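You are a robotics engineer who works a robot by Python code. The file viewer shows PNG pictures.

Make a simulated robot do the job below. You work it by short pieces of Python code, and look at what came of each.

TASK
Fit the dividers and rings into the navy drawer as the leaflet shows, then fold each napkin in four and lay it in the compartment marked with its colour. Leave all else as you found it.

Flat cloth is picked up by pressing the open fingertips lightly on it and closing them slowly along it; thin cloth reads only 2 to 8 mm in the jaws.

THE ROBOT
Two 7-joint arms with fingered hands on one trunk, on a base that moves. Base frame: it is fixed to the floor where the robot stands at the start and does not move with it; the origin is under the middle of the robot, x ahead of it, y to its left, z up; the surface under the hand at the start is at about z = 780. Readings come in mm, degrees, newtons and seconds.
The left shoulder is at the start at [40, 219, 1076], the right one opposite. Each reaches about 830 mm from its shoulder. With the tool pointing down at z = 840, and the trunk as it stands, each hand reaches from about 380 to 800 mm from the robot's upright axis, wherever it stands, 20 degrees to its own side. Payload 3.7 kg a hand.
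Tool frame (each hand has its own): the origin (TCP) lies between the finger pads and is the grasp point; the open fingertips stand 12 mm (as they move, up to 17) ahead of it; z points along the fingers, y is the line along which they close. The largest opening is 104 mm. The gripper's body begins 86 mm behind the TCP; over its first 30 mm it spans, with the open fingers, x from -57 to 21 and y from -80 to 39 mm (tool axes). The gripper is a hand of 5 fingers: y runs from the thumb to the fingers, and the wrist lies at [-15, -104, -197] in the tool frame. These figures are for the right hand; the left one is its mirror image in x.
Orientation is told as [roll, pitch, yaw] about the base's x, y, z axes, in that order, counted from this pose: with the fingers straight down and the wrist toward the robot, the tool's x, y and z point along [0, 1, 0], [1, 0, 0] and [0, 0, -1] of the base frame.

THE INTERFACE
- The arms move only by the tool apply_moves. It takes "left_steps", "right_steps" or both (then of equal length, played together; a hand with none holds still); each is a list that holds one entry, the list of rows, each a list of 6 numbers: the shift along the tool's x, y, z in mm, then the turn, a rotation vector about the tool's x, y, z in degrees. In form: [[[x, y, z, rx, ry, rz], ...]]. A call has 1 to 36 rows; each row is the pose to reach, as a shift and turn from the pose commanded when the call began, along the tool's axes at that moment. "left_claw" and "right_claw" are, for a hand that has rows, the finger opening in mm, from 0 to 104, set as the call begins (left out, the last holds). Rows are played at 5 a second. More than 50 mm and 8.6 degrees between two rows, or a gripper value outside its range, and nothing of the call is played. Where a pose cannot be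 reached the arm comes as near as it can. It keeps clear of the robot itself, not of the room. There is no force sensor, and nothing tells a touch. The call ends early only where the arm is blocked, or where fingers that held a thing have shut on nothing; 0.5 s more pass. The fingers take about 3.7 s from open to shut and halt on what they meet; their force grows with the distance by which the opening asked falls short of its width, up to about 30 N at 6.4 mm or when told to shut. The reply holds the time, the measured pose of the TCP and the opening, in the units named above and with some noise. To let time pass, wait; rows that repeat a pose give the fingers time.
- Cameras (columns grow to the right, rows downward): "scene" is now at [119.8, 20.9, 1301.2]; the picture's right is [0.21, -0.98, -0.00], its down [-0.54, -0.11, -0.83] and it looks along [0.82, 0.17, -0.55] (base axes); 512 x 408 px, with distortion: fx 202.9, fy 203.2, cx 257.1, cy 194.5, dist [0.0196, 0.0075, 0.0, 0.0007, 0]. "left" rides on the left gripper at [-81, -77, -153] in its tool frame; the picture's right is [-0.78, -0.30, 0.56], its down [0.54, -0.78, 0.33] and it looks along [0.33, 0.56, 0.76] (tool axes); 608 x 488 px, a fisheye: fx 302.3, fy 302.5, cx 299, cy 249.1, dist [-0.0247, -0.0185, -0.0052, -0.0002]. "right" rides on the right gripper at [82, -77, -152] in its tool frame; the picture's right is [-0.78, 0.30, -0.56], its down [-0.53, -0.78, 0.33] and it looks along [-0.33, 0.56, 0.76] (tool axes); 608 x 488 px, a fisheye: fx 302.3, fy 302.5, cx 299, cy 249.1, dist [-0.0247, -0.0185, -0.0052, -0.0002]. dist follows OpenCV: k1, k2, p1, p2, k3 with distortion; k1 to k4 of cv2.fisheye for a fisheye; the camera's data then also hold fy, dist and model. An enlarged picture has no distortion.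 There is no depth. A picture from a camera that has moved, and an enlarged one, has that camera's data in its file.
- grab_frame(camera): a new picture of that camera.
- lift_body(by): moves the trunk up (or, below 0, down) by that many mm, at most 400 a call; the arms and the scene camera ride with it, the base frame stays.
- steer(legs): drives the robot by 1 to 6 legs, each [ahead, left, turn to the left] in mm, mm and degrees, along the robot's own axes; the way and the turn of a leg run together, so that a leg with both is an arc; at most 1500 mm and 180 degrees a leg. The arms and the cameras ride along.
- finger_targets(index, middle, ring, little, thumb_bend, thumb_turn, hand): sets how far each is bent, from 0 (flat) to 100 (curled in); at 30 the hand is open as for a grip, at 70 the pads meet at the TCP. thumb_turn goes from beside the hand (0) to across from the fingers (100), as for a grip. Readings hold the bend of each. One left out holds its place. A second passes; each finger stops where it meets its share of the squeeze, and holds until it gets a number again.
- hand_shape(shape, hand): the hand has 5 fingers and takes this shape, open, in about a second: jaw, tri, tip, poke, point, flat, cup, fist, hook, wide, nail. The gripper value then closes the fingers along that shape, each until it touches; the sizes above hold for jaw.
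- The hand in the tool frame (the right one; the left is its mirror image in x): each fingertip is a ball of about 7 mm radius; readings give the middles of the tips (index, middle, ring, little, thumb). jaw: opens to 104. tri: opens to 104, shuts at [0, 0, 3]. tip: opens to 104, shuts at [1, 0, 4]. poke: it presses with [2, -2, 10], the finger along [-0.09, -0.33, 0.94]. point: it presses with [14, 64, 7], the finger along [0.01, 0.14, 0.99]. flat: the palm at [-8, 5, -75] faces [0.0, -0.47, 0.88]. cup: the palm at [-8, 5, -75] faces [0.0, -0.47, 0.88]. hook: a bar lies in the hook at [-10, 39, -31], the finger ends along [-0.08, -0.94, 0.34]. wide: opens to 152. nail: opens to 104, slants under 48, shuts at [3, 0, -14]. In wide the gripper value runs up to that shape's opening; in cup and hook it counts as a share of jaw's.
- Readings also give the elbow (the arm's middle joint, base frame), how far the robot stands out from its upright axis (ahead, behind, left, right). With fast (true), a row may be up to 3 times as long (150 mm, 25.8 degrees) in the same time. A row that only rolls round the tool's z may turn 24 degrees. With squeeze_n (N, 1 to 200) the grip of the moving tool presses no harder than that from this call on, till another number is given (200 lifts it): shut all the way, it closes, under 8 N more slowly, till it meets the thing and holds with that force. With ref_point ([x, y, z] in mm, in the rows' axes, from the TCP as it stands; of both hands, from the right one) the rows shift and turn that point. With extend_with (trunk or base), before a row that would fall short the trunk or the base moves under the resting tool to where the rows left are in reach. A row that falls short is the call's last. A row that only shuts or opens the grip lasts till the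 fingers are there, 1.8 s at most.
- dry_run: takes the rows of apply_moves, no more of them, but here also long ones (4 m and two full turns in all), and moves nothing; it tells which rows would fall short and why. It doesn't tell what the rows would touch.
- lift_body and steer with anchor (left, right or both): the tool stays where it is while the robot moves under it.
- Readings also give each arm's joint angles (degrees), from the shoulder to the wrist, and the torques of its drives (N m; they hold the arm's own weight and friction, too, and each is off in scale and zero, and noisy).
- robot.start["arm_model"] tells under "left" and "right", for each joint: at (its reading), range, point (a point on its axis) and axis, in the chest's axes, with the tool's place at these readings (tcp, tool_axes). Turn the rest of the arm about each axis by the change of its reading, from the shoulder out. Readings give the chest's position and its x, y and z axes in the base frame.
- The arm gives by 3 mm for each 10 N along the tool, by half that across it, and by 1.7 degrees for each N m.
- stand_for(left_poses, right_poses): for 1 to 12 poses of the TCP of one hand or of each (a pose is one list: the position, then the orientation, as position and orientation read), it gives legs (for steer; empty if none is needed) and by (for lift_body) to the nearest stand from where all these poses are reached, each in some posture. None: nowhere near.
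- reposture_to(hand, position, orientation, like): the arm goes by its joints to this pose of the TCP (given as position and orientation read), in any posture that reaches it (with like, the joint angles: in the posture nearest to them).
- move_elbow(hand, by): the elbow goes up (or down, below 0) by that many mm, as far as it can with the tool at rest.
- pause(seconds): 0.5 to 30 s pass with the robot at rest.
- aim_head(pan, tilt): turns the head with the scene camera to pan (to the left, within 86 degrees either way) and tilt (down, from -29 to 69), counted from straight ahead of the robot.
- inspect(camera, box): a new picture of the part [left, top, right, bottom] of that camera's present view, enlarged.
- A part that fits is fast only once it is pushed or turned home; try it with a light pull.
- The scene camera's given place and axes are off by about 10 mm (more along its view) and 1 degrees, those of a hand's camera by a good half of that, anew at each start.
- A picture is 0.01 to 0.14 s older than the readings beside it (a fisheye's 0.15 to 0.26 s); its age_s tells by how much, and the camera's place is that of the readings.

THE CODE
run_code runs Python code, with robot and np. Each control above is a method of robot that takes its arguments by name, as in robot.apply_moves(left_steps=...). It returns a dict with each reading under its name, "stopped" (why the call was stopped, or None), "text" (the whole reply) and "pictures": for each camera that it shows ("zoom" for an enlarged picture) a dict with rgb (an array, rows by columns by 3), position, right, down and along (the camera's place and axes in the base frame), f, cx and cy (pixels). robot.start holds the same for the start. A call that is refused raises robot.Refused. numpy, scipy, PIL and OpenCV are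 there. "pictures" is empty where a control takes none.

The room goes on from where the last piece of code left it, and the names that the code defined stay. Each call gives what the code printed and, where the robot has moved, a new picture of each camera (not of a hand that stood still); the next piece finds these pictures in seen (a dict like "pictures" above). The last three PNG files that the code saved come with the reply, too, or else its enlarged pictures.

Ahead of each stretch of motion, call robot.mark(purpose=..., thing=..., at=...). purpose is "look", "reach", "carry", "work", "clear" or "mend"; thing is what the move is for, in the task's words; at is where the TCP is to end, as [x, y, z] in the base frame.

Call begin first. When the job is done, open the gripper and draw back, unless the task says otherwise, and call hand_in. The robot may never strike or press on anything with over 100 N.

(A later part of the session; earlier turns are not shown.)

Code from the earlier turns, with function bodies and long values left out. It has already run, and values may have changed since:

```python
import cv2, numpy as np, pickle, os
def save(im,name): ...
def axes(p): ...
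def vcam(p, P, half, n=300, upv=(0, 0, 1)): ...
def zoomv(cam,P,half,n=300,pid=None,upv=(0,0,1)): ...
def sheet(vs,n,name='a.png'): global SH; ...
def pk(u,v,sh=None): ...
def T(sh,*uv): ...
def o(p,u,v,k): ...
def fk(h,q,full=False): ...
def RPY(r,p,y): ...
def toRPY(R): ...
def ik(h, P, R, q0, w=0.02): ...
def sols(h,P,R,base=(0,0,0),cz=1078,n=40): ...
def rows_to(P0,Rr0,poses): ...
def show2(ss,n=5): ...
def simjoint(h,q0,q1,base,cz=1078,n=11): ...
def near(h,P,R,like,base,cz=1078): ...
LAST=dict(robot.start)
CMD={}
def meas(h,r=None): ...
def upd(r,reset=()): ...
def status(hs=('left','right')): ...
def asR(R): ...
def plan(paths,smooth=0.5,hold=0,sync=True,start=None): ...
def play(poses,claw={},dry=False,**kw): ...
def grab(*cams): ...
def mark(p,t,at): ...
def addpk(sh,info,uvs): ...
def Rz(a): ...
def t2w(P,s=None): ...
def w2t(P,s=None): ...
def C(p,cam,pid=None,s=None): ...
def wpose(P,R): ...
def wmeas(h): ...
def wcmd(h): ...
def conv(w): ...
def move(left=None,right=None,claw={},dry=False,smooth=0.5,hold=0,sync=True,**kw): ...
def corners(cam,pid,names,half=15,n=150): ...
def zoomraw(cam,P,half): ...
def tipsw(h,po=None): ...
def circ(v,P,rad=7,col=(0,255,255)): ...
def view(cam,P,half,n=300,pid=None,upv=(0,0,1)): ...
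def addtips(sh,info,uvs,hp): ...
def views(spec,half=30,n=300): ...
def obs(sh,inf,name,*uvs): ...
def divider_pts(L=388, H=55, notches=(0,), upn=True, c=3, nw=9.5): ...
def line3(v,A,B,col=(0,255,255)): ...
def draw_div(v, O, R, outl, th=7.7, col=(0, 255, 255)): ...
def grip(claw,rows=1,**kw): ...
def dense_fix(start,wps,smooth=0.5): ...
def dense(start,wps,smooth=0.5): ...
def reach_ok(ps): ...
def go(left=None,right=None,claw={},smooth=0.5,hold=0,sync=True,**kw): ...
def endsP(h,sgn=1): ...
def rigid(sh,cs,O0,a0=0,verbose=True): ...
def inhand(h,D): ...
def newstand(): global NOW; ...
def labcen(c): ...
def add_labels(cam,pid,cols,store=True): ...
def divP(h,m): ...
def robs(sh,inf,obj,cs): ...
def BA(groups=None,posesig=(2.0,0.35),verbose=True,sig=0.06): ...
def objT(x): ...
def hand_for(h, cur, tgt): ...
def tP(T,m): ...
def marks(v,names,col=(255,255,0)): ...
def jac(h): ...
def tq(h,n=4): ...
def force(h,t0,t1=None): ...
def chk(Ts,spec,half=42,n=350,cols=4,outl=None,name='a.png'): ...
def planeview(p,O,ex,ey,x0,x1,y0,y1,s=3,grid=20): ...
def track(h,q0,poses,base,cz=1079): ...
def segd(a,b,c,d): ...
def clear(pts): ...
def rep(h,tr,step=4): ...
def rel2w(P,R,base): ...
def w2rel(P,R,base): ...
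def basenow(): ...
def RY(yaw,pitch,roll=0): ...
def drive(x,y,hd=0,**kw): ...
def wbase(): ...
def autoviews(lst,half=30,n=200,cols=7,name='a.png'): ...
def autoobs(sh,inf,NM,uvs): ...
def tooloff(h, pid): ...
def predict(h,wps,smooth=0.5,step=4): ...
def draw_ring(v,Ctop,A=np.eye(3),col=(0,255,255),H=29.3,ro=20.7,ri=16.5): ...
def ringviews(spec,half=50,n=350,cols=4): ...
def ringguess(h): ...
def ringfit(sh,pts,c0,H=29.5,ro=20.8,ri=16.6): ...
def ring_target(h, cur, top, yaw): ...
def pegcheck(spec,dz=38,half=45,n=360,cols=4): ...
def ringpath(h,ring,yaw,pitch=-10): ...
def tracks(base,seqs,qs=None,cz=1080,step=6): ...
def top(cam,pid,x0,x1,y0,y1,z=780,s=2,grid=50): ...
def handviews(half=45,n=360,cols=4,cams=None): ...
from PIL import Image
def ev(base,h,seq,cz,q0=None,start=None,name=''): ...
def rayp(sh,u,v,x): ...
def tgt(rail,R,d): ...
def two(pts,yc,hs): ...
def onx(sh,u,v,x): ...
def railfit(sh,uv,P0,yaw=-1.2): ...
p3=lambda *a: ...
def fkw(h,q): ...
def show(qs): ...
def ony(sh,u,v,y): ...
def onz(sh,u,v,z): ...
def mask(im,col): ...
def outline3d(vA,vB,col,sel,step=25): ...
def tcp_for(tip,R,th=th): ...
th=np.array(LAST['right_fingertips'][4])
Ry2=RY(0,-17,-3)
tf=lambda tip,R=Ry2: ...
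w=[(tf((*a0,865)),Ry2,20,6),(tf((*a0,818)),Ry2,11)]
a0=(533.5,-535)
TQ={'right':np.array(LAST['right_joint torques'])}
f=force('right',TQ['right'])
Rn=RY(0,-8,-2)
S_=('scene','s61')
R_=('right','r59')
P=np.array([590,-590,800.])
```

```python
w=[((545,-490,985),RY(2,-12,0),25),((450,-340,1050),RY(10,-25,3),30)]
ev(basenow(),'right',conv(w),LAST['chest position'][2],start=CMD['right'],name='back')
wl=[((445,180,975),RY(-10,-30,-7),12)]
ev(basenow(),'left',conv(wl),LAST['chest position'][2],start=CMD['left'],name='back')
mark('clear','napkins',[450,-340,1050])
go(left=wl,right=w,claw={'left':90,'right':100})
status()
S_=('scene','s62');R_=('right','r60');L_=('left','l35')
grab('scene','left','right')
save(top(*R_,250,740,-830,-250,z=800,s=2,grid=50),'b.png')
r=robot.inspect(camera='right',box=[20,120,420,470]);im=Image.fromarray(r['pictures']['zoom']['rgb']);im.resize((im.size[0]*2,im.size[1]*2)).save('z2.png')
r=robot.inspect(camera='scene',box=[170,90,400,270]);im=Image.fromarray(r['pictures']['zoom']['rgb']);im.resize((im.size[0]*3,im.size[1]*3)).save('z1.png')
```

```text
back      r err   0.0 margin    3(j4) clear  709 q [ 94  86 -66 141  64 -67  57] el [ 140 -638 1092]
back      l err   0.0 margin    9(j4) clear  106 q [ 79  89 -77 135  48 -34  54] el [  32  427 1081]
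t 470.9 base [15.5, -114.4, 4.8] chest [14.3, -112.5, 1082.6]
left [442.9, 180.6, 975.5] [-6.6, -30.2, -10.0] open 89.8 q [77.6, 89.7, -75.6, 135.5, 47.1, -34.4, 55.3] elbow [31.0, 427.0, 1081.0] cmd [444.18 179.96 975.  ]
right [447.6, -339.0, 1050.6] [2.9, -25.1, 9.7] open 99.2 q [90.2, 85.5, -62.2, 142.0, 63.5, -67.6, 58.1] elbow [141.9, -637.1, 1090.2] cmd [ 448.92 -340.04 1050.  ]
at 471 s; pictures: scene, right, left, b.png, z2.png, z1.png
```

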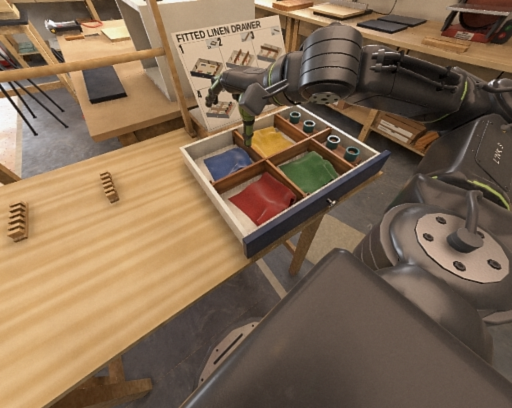

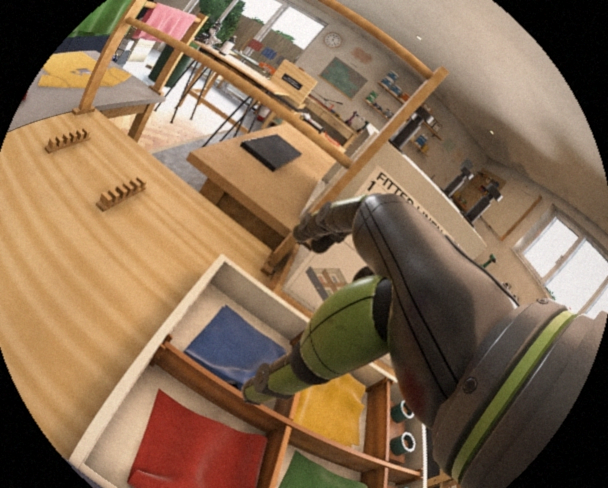

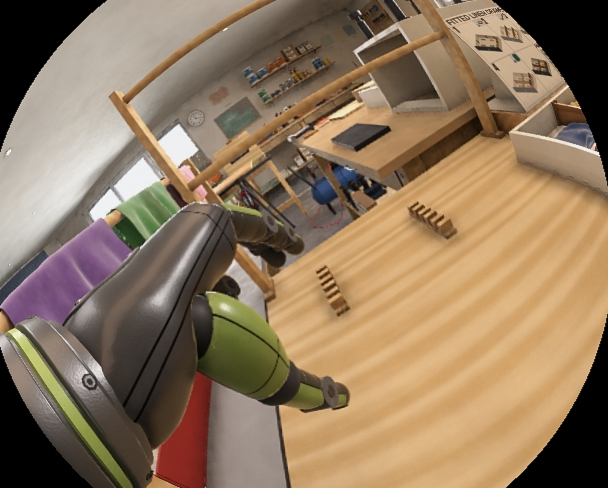

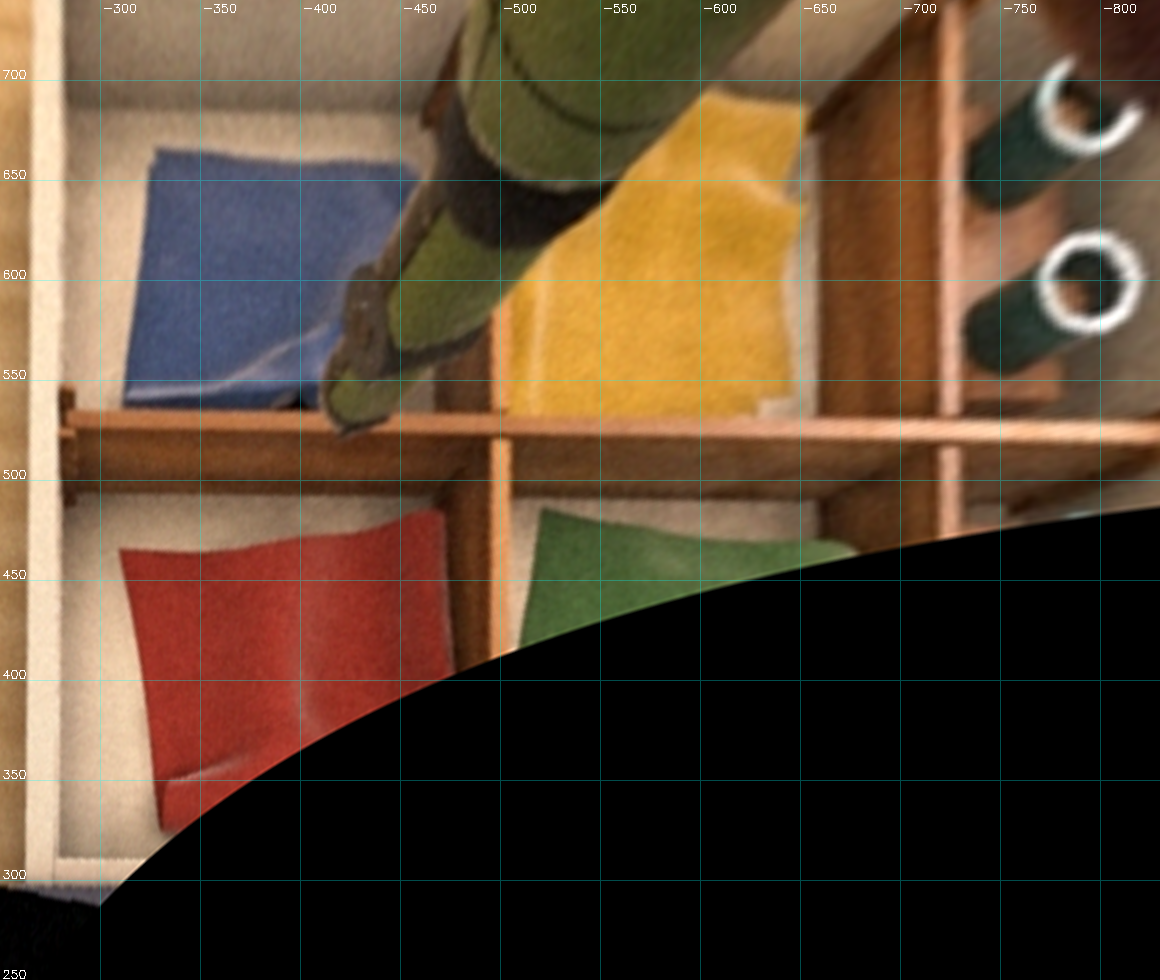

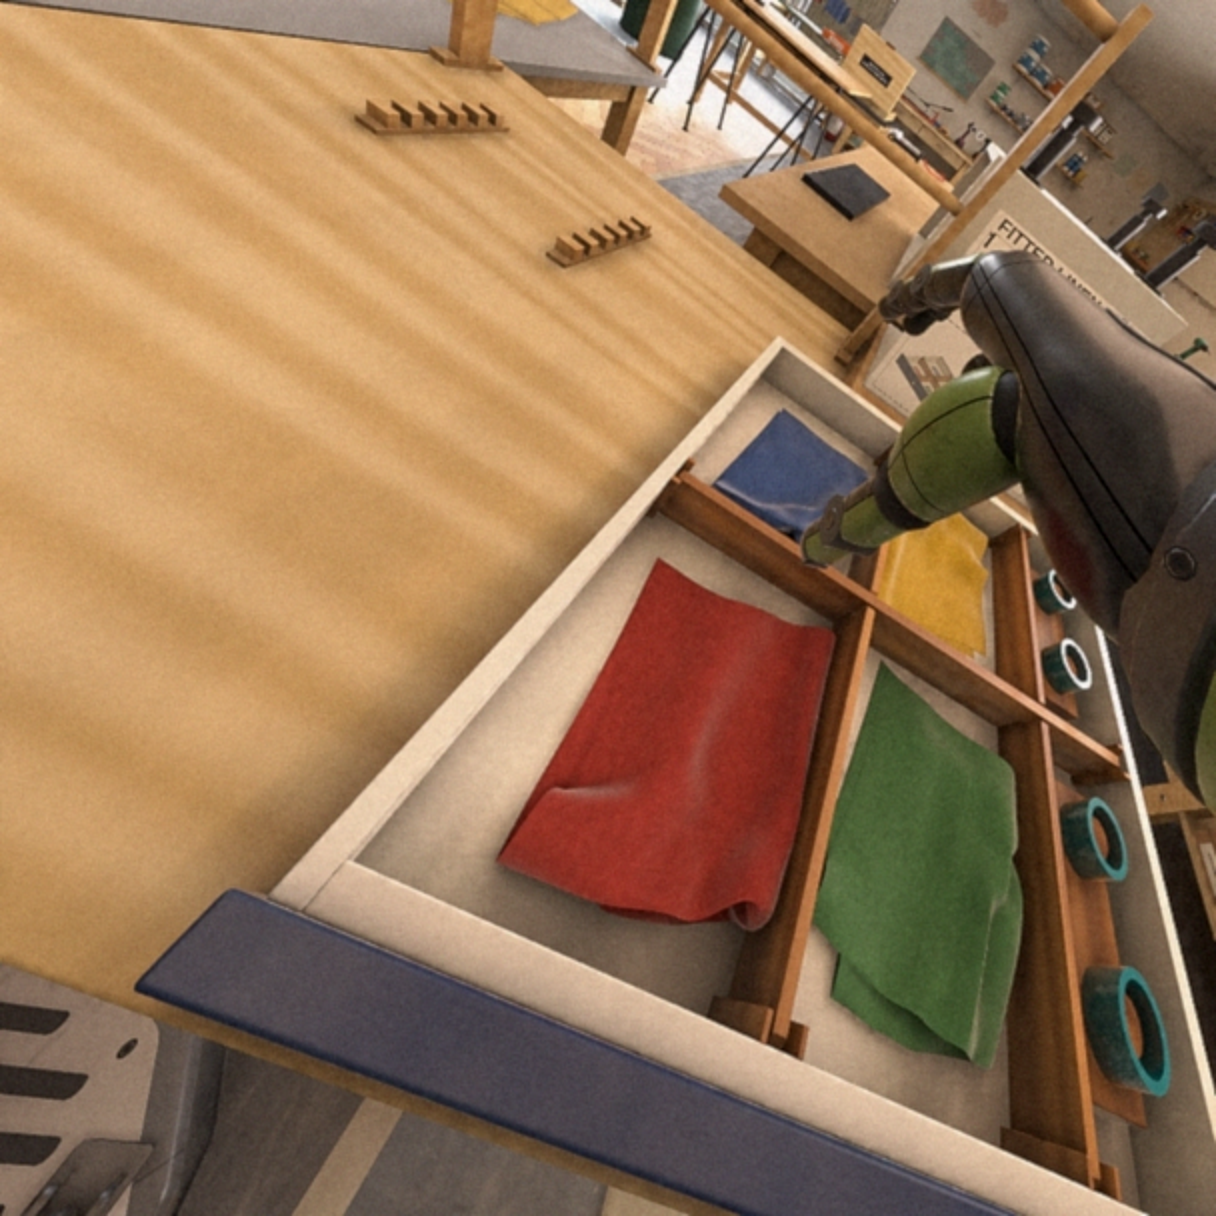

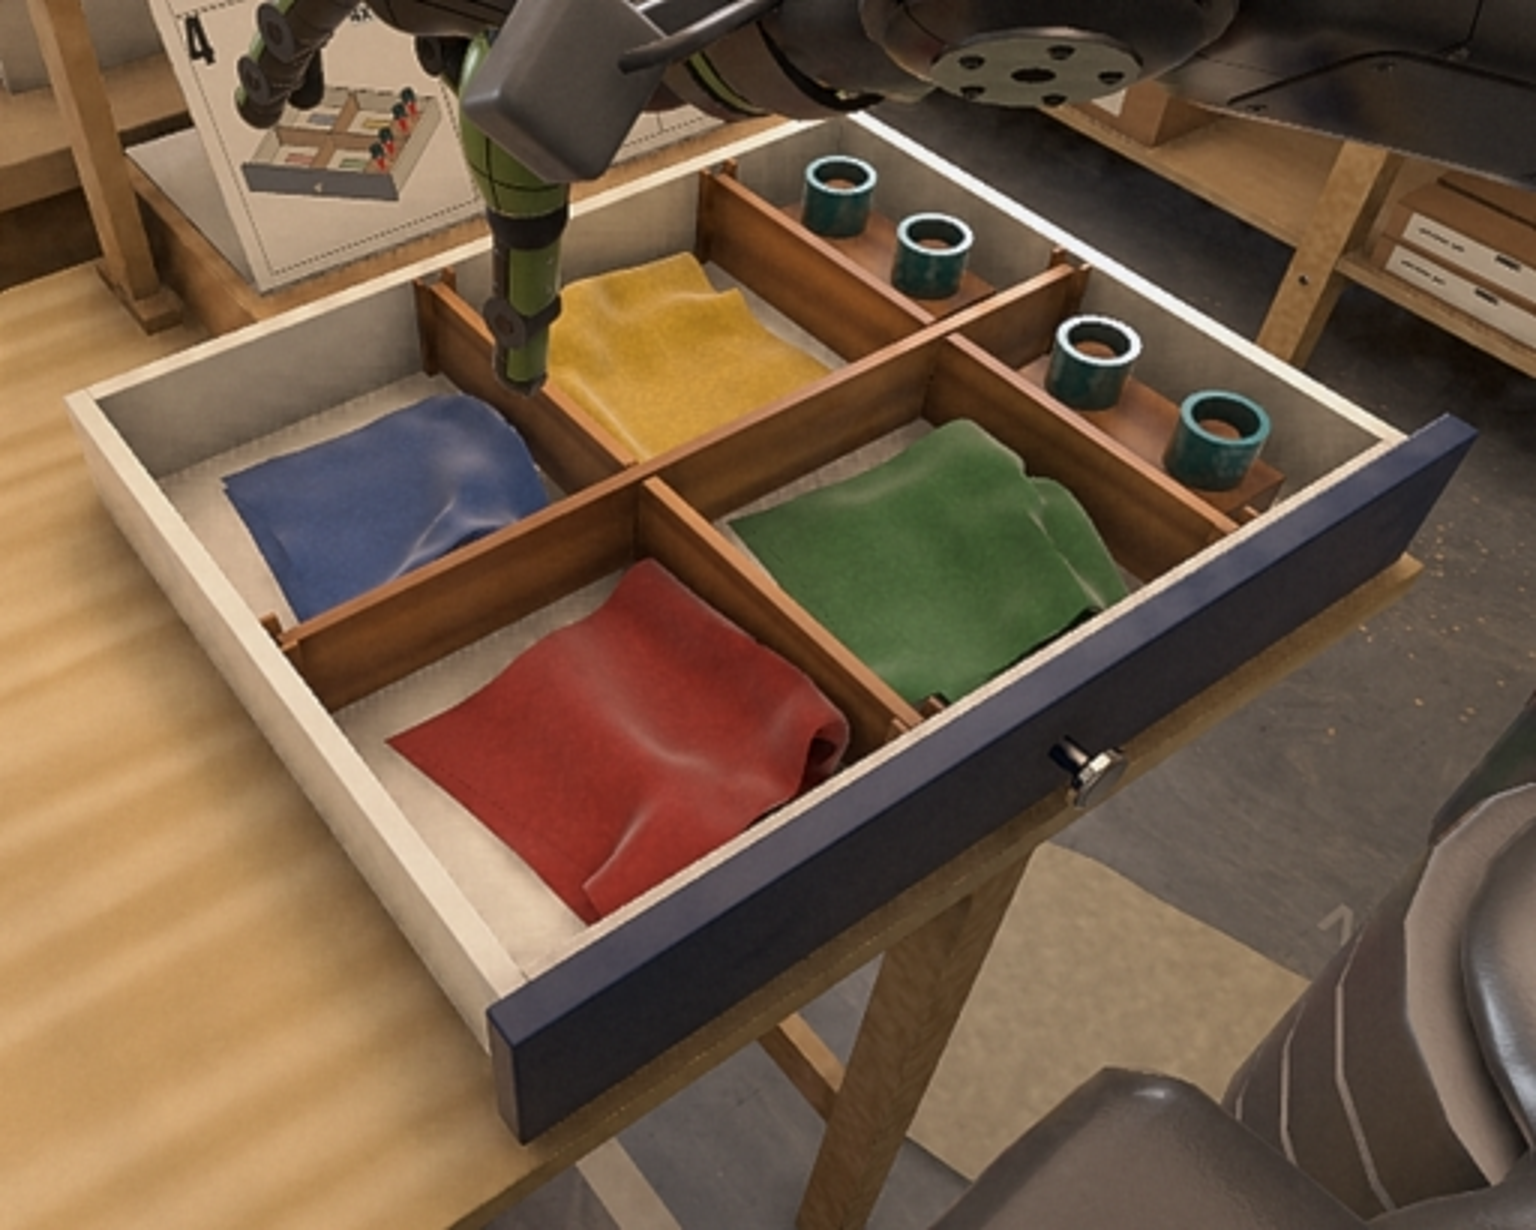

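Request:
hand_in()

```text
Handed in.
```

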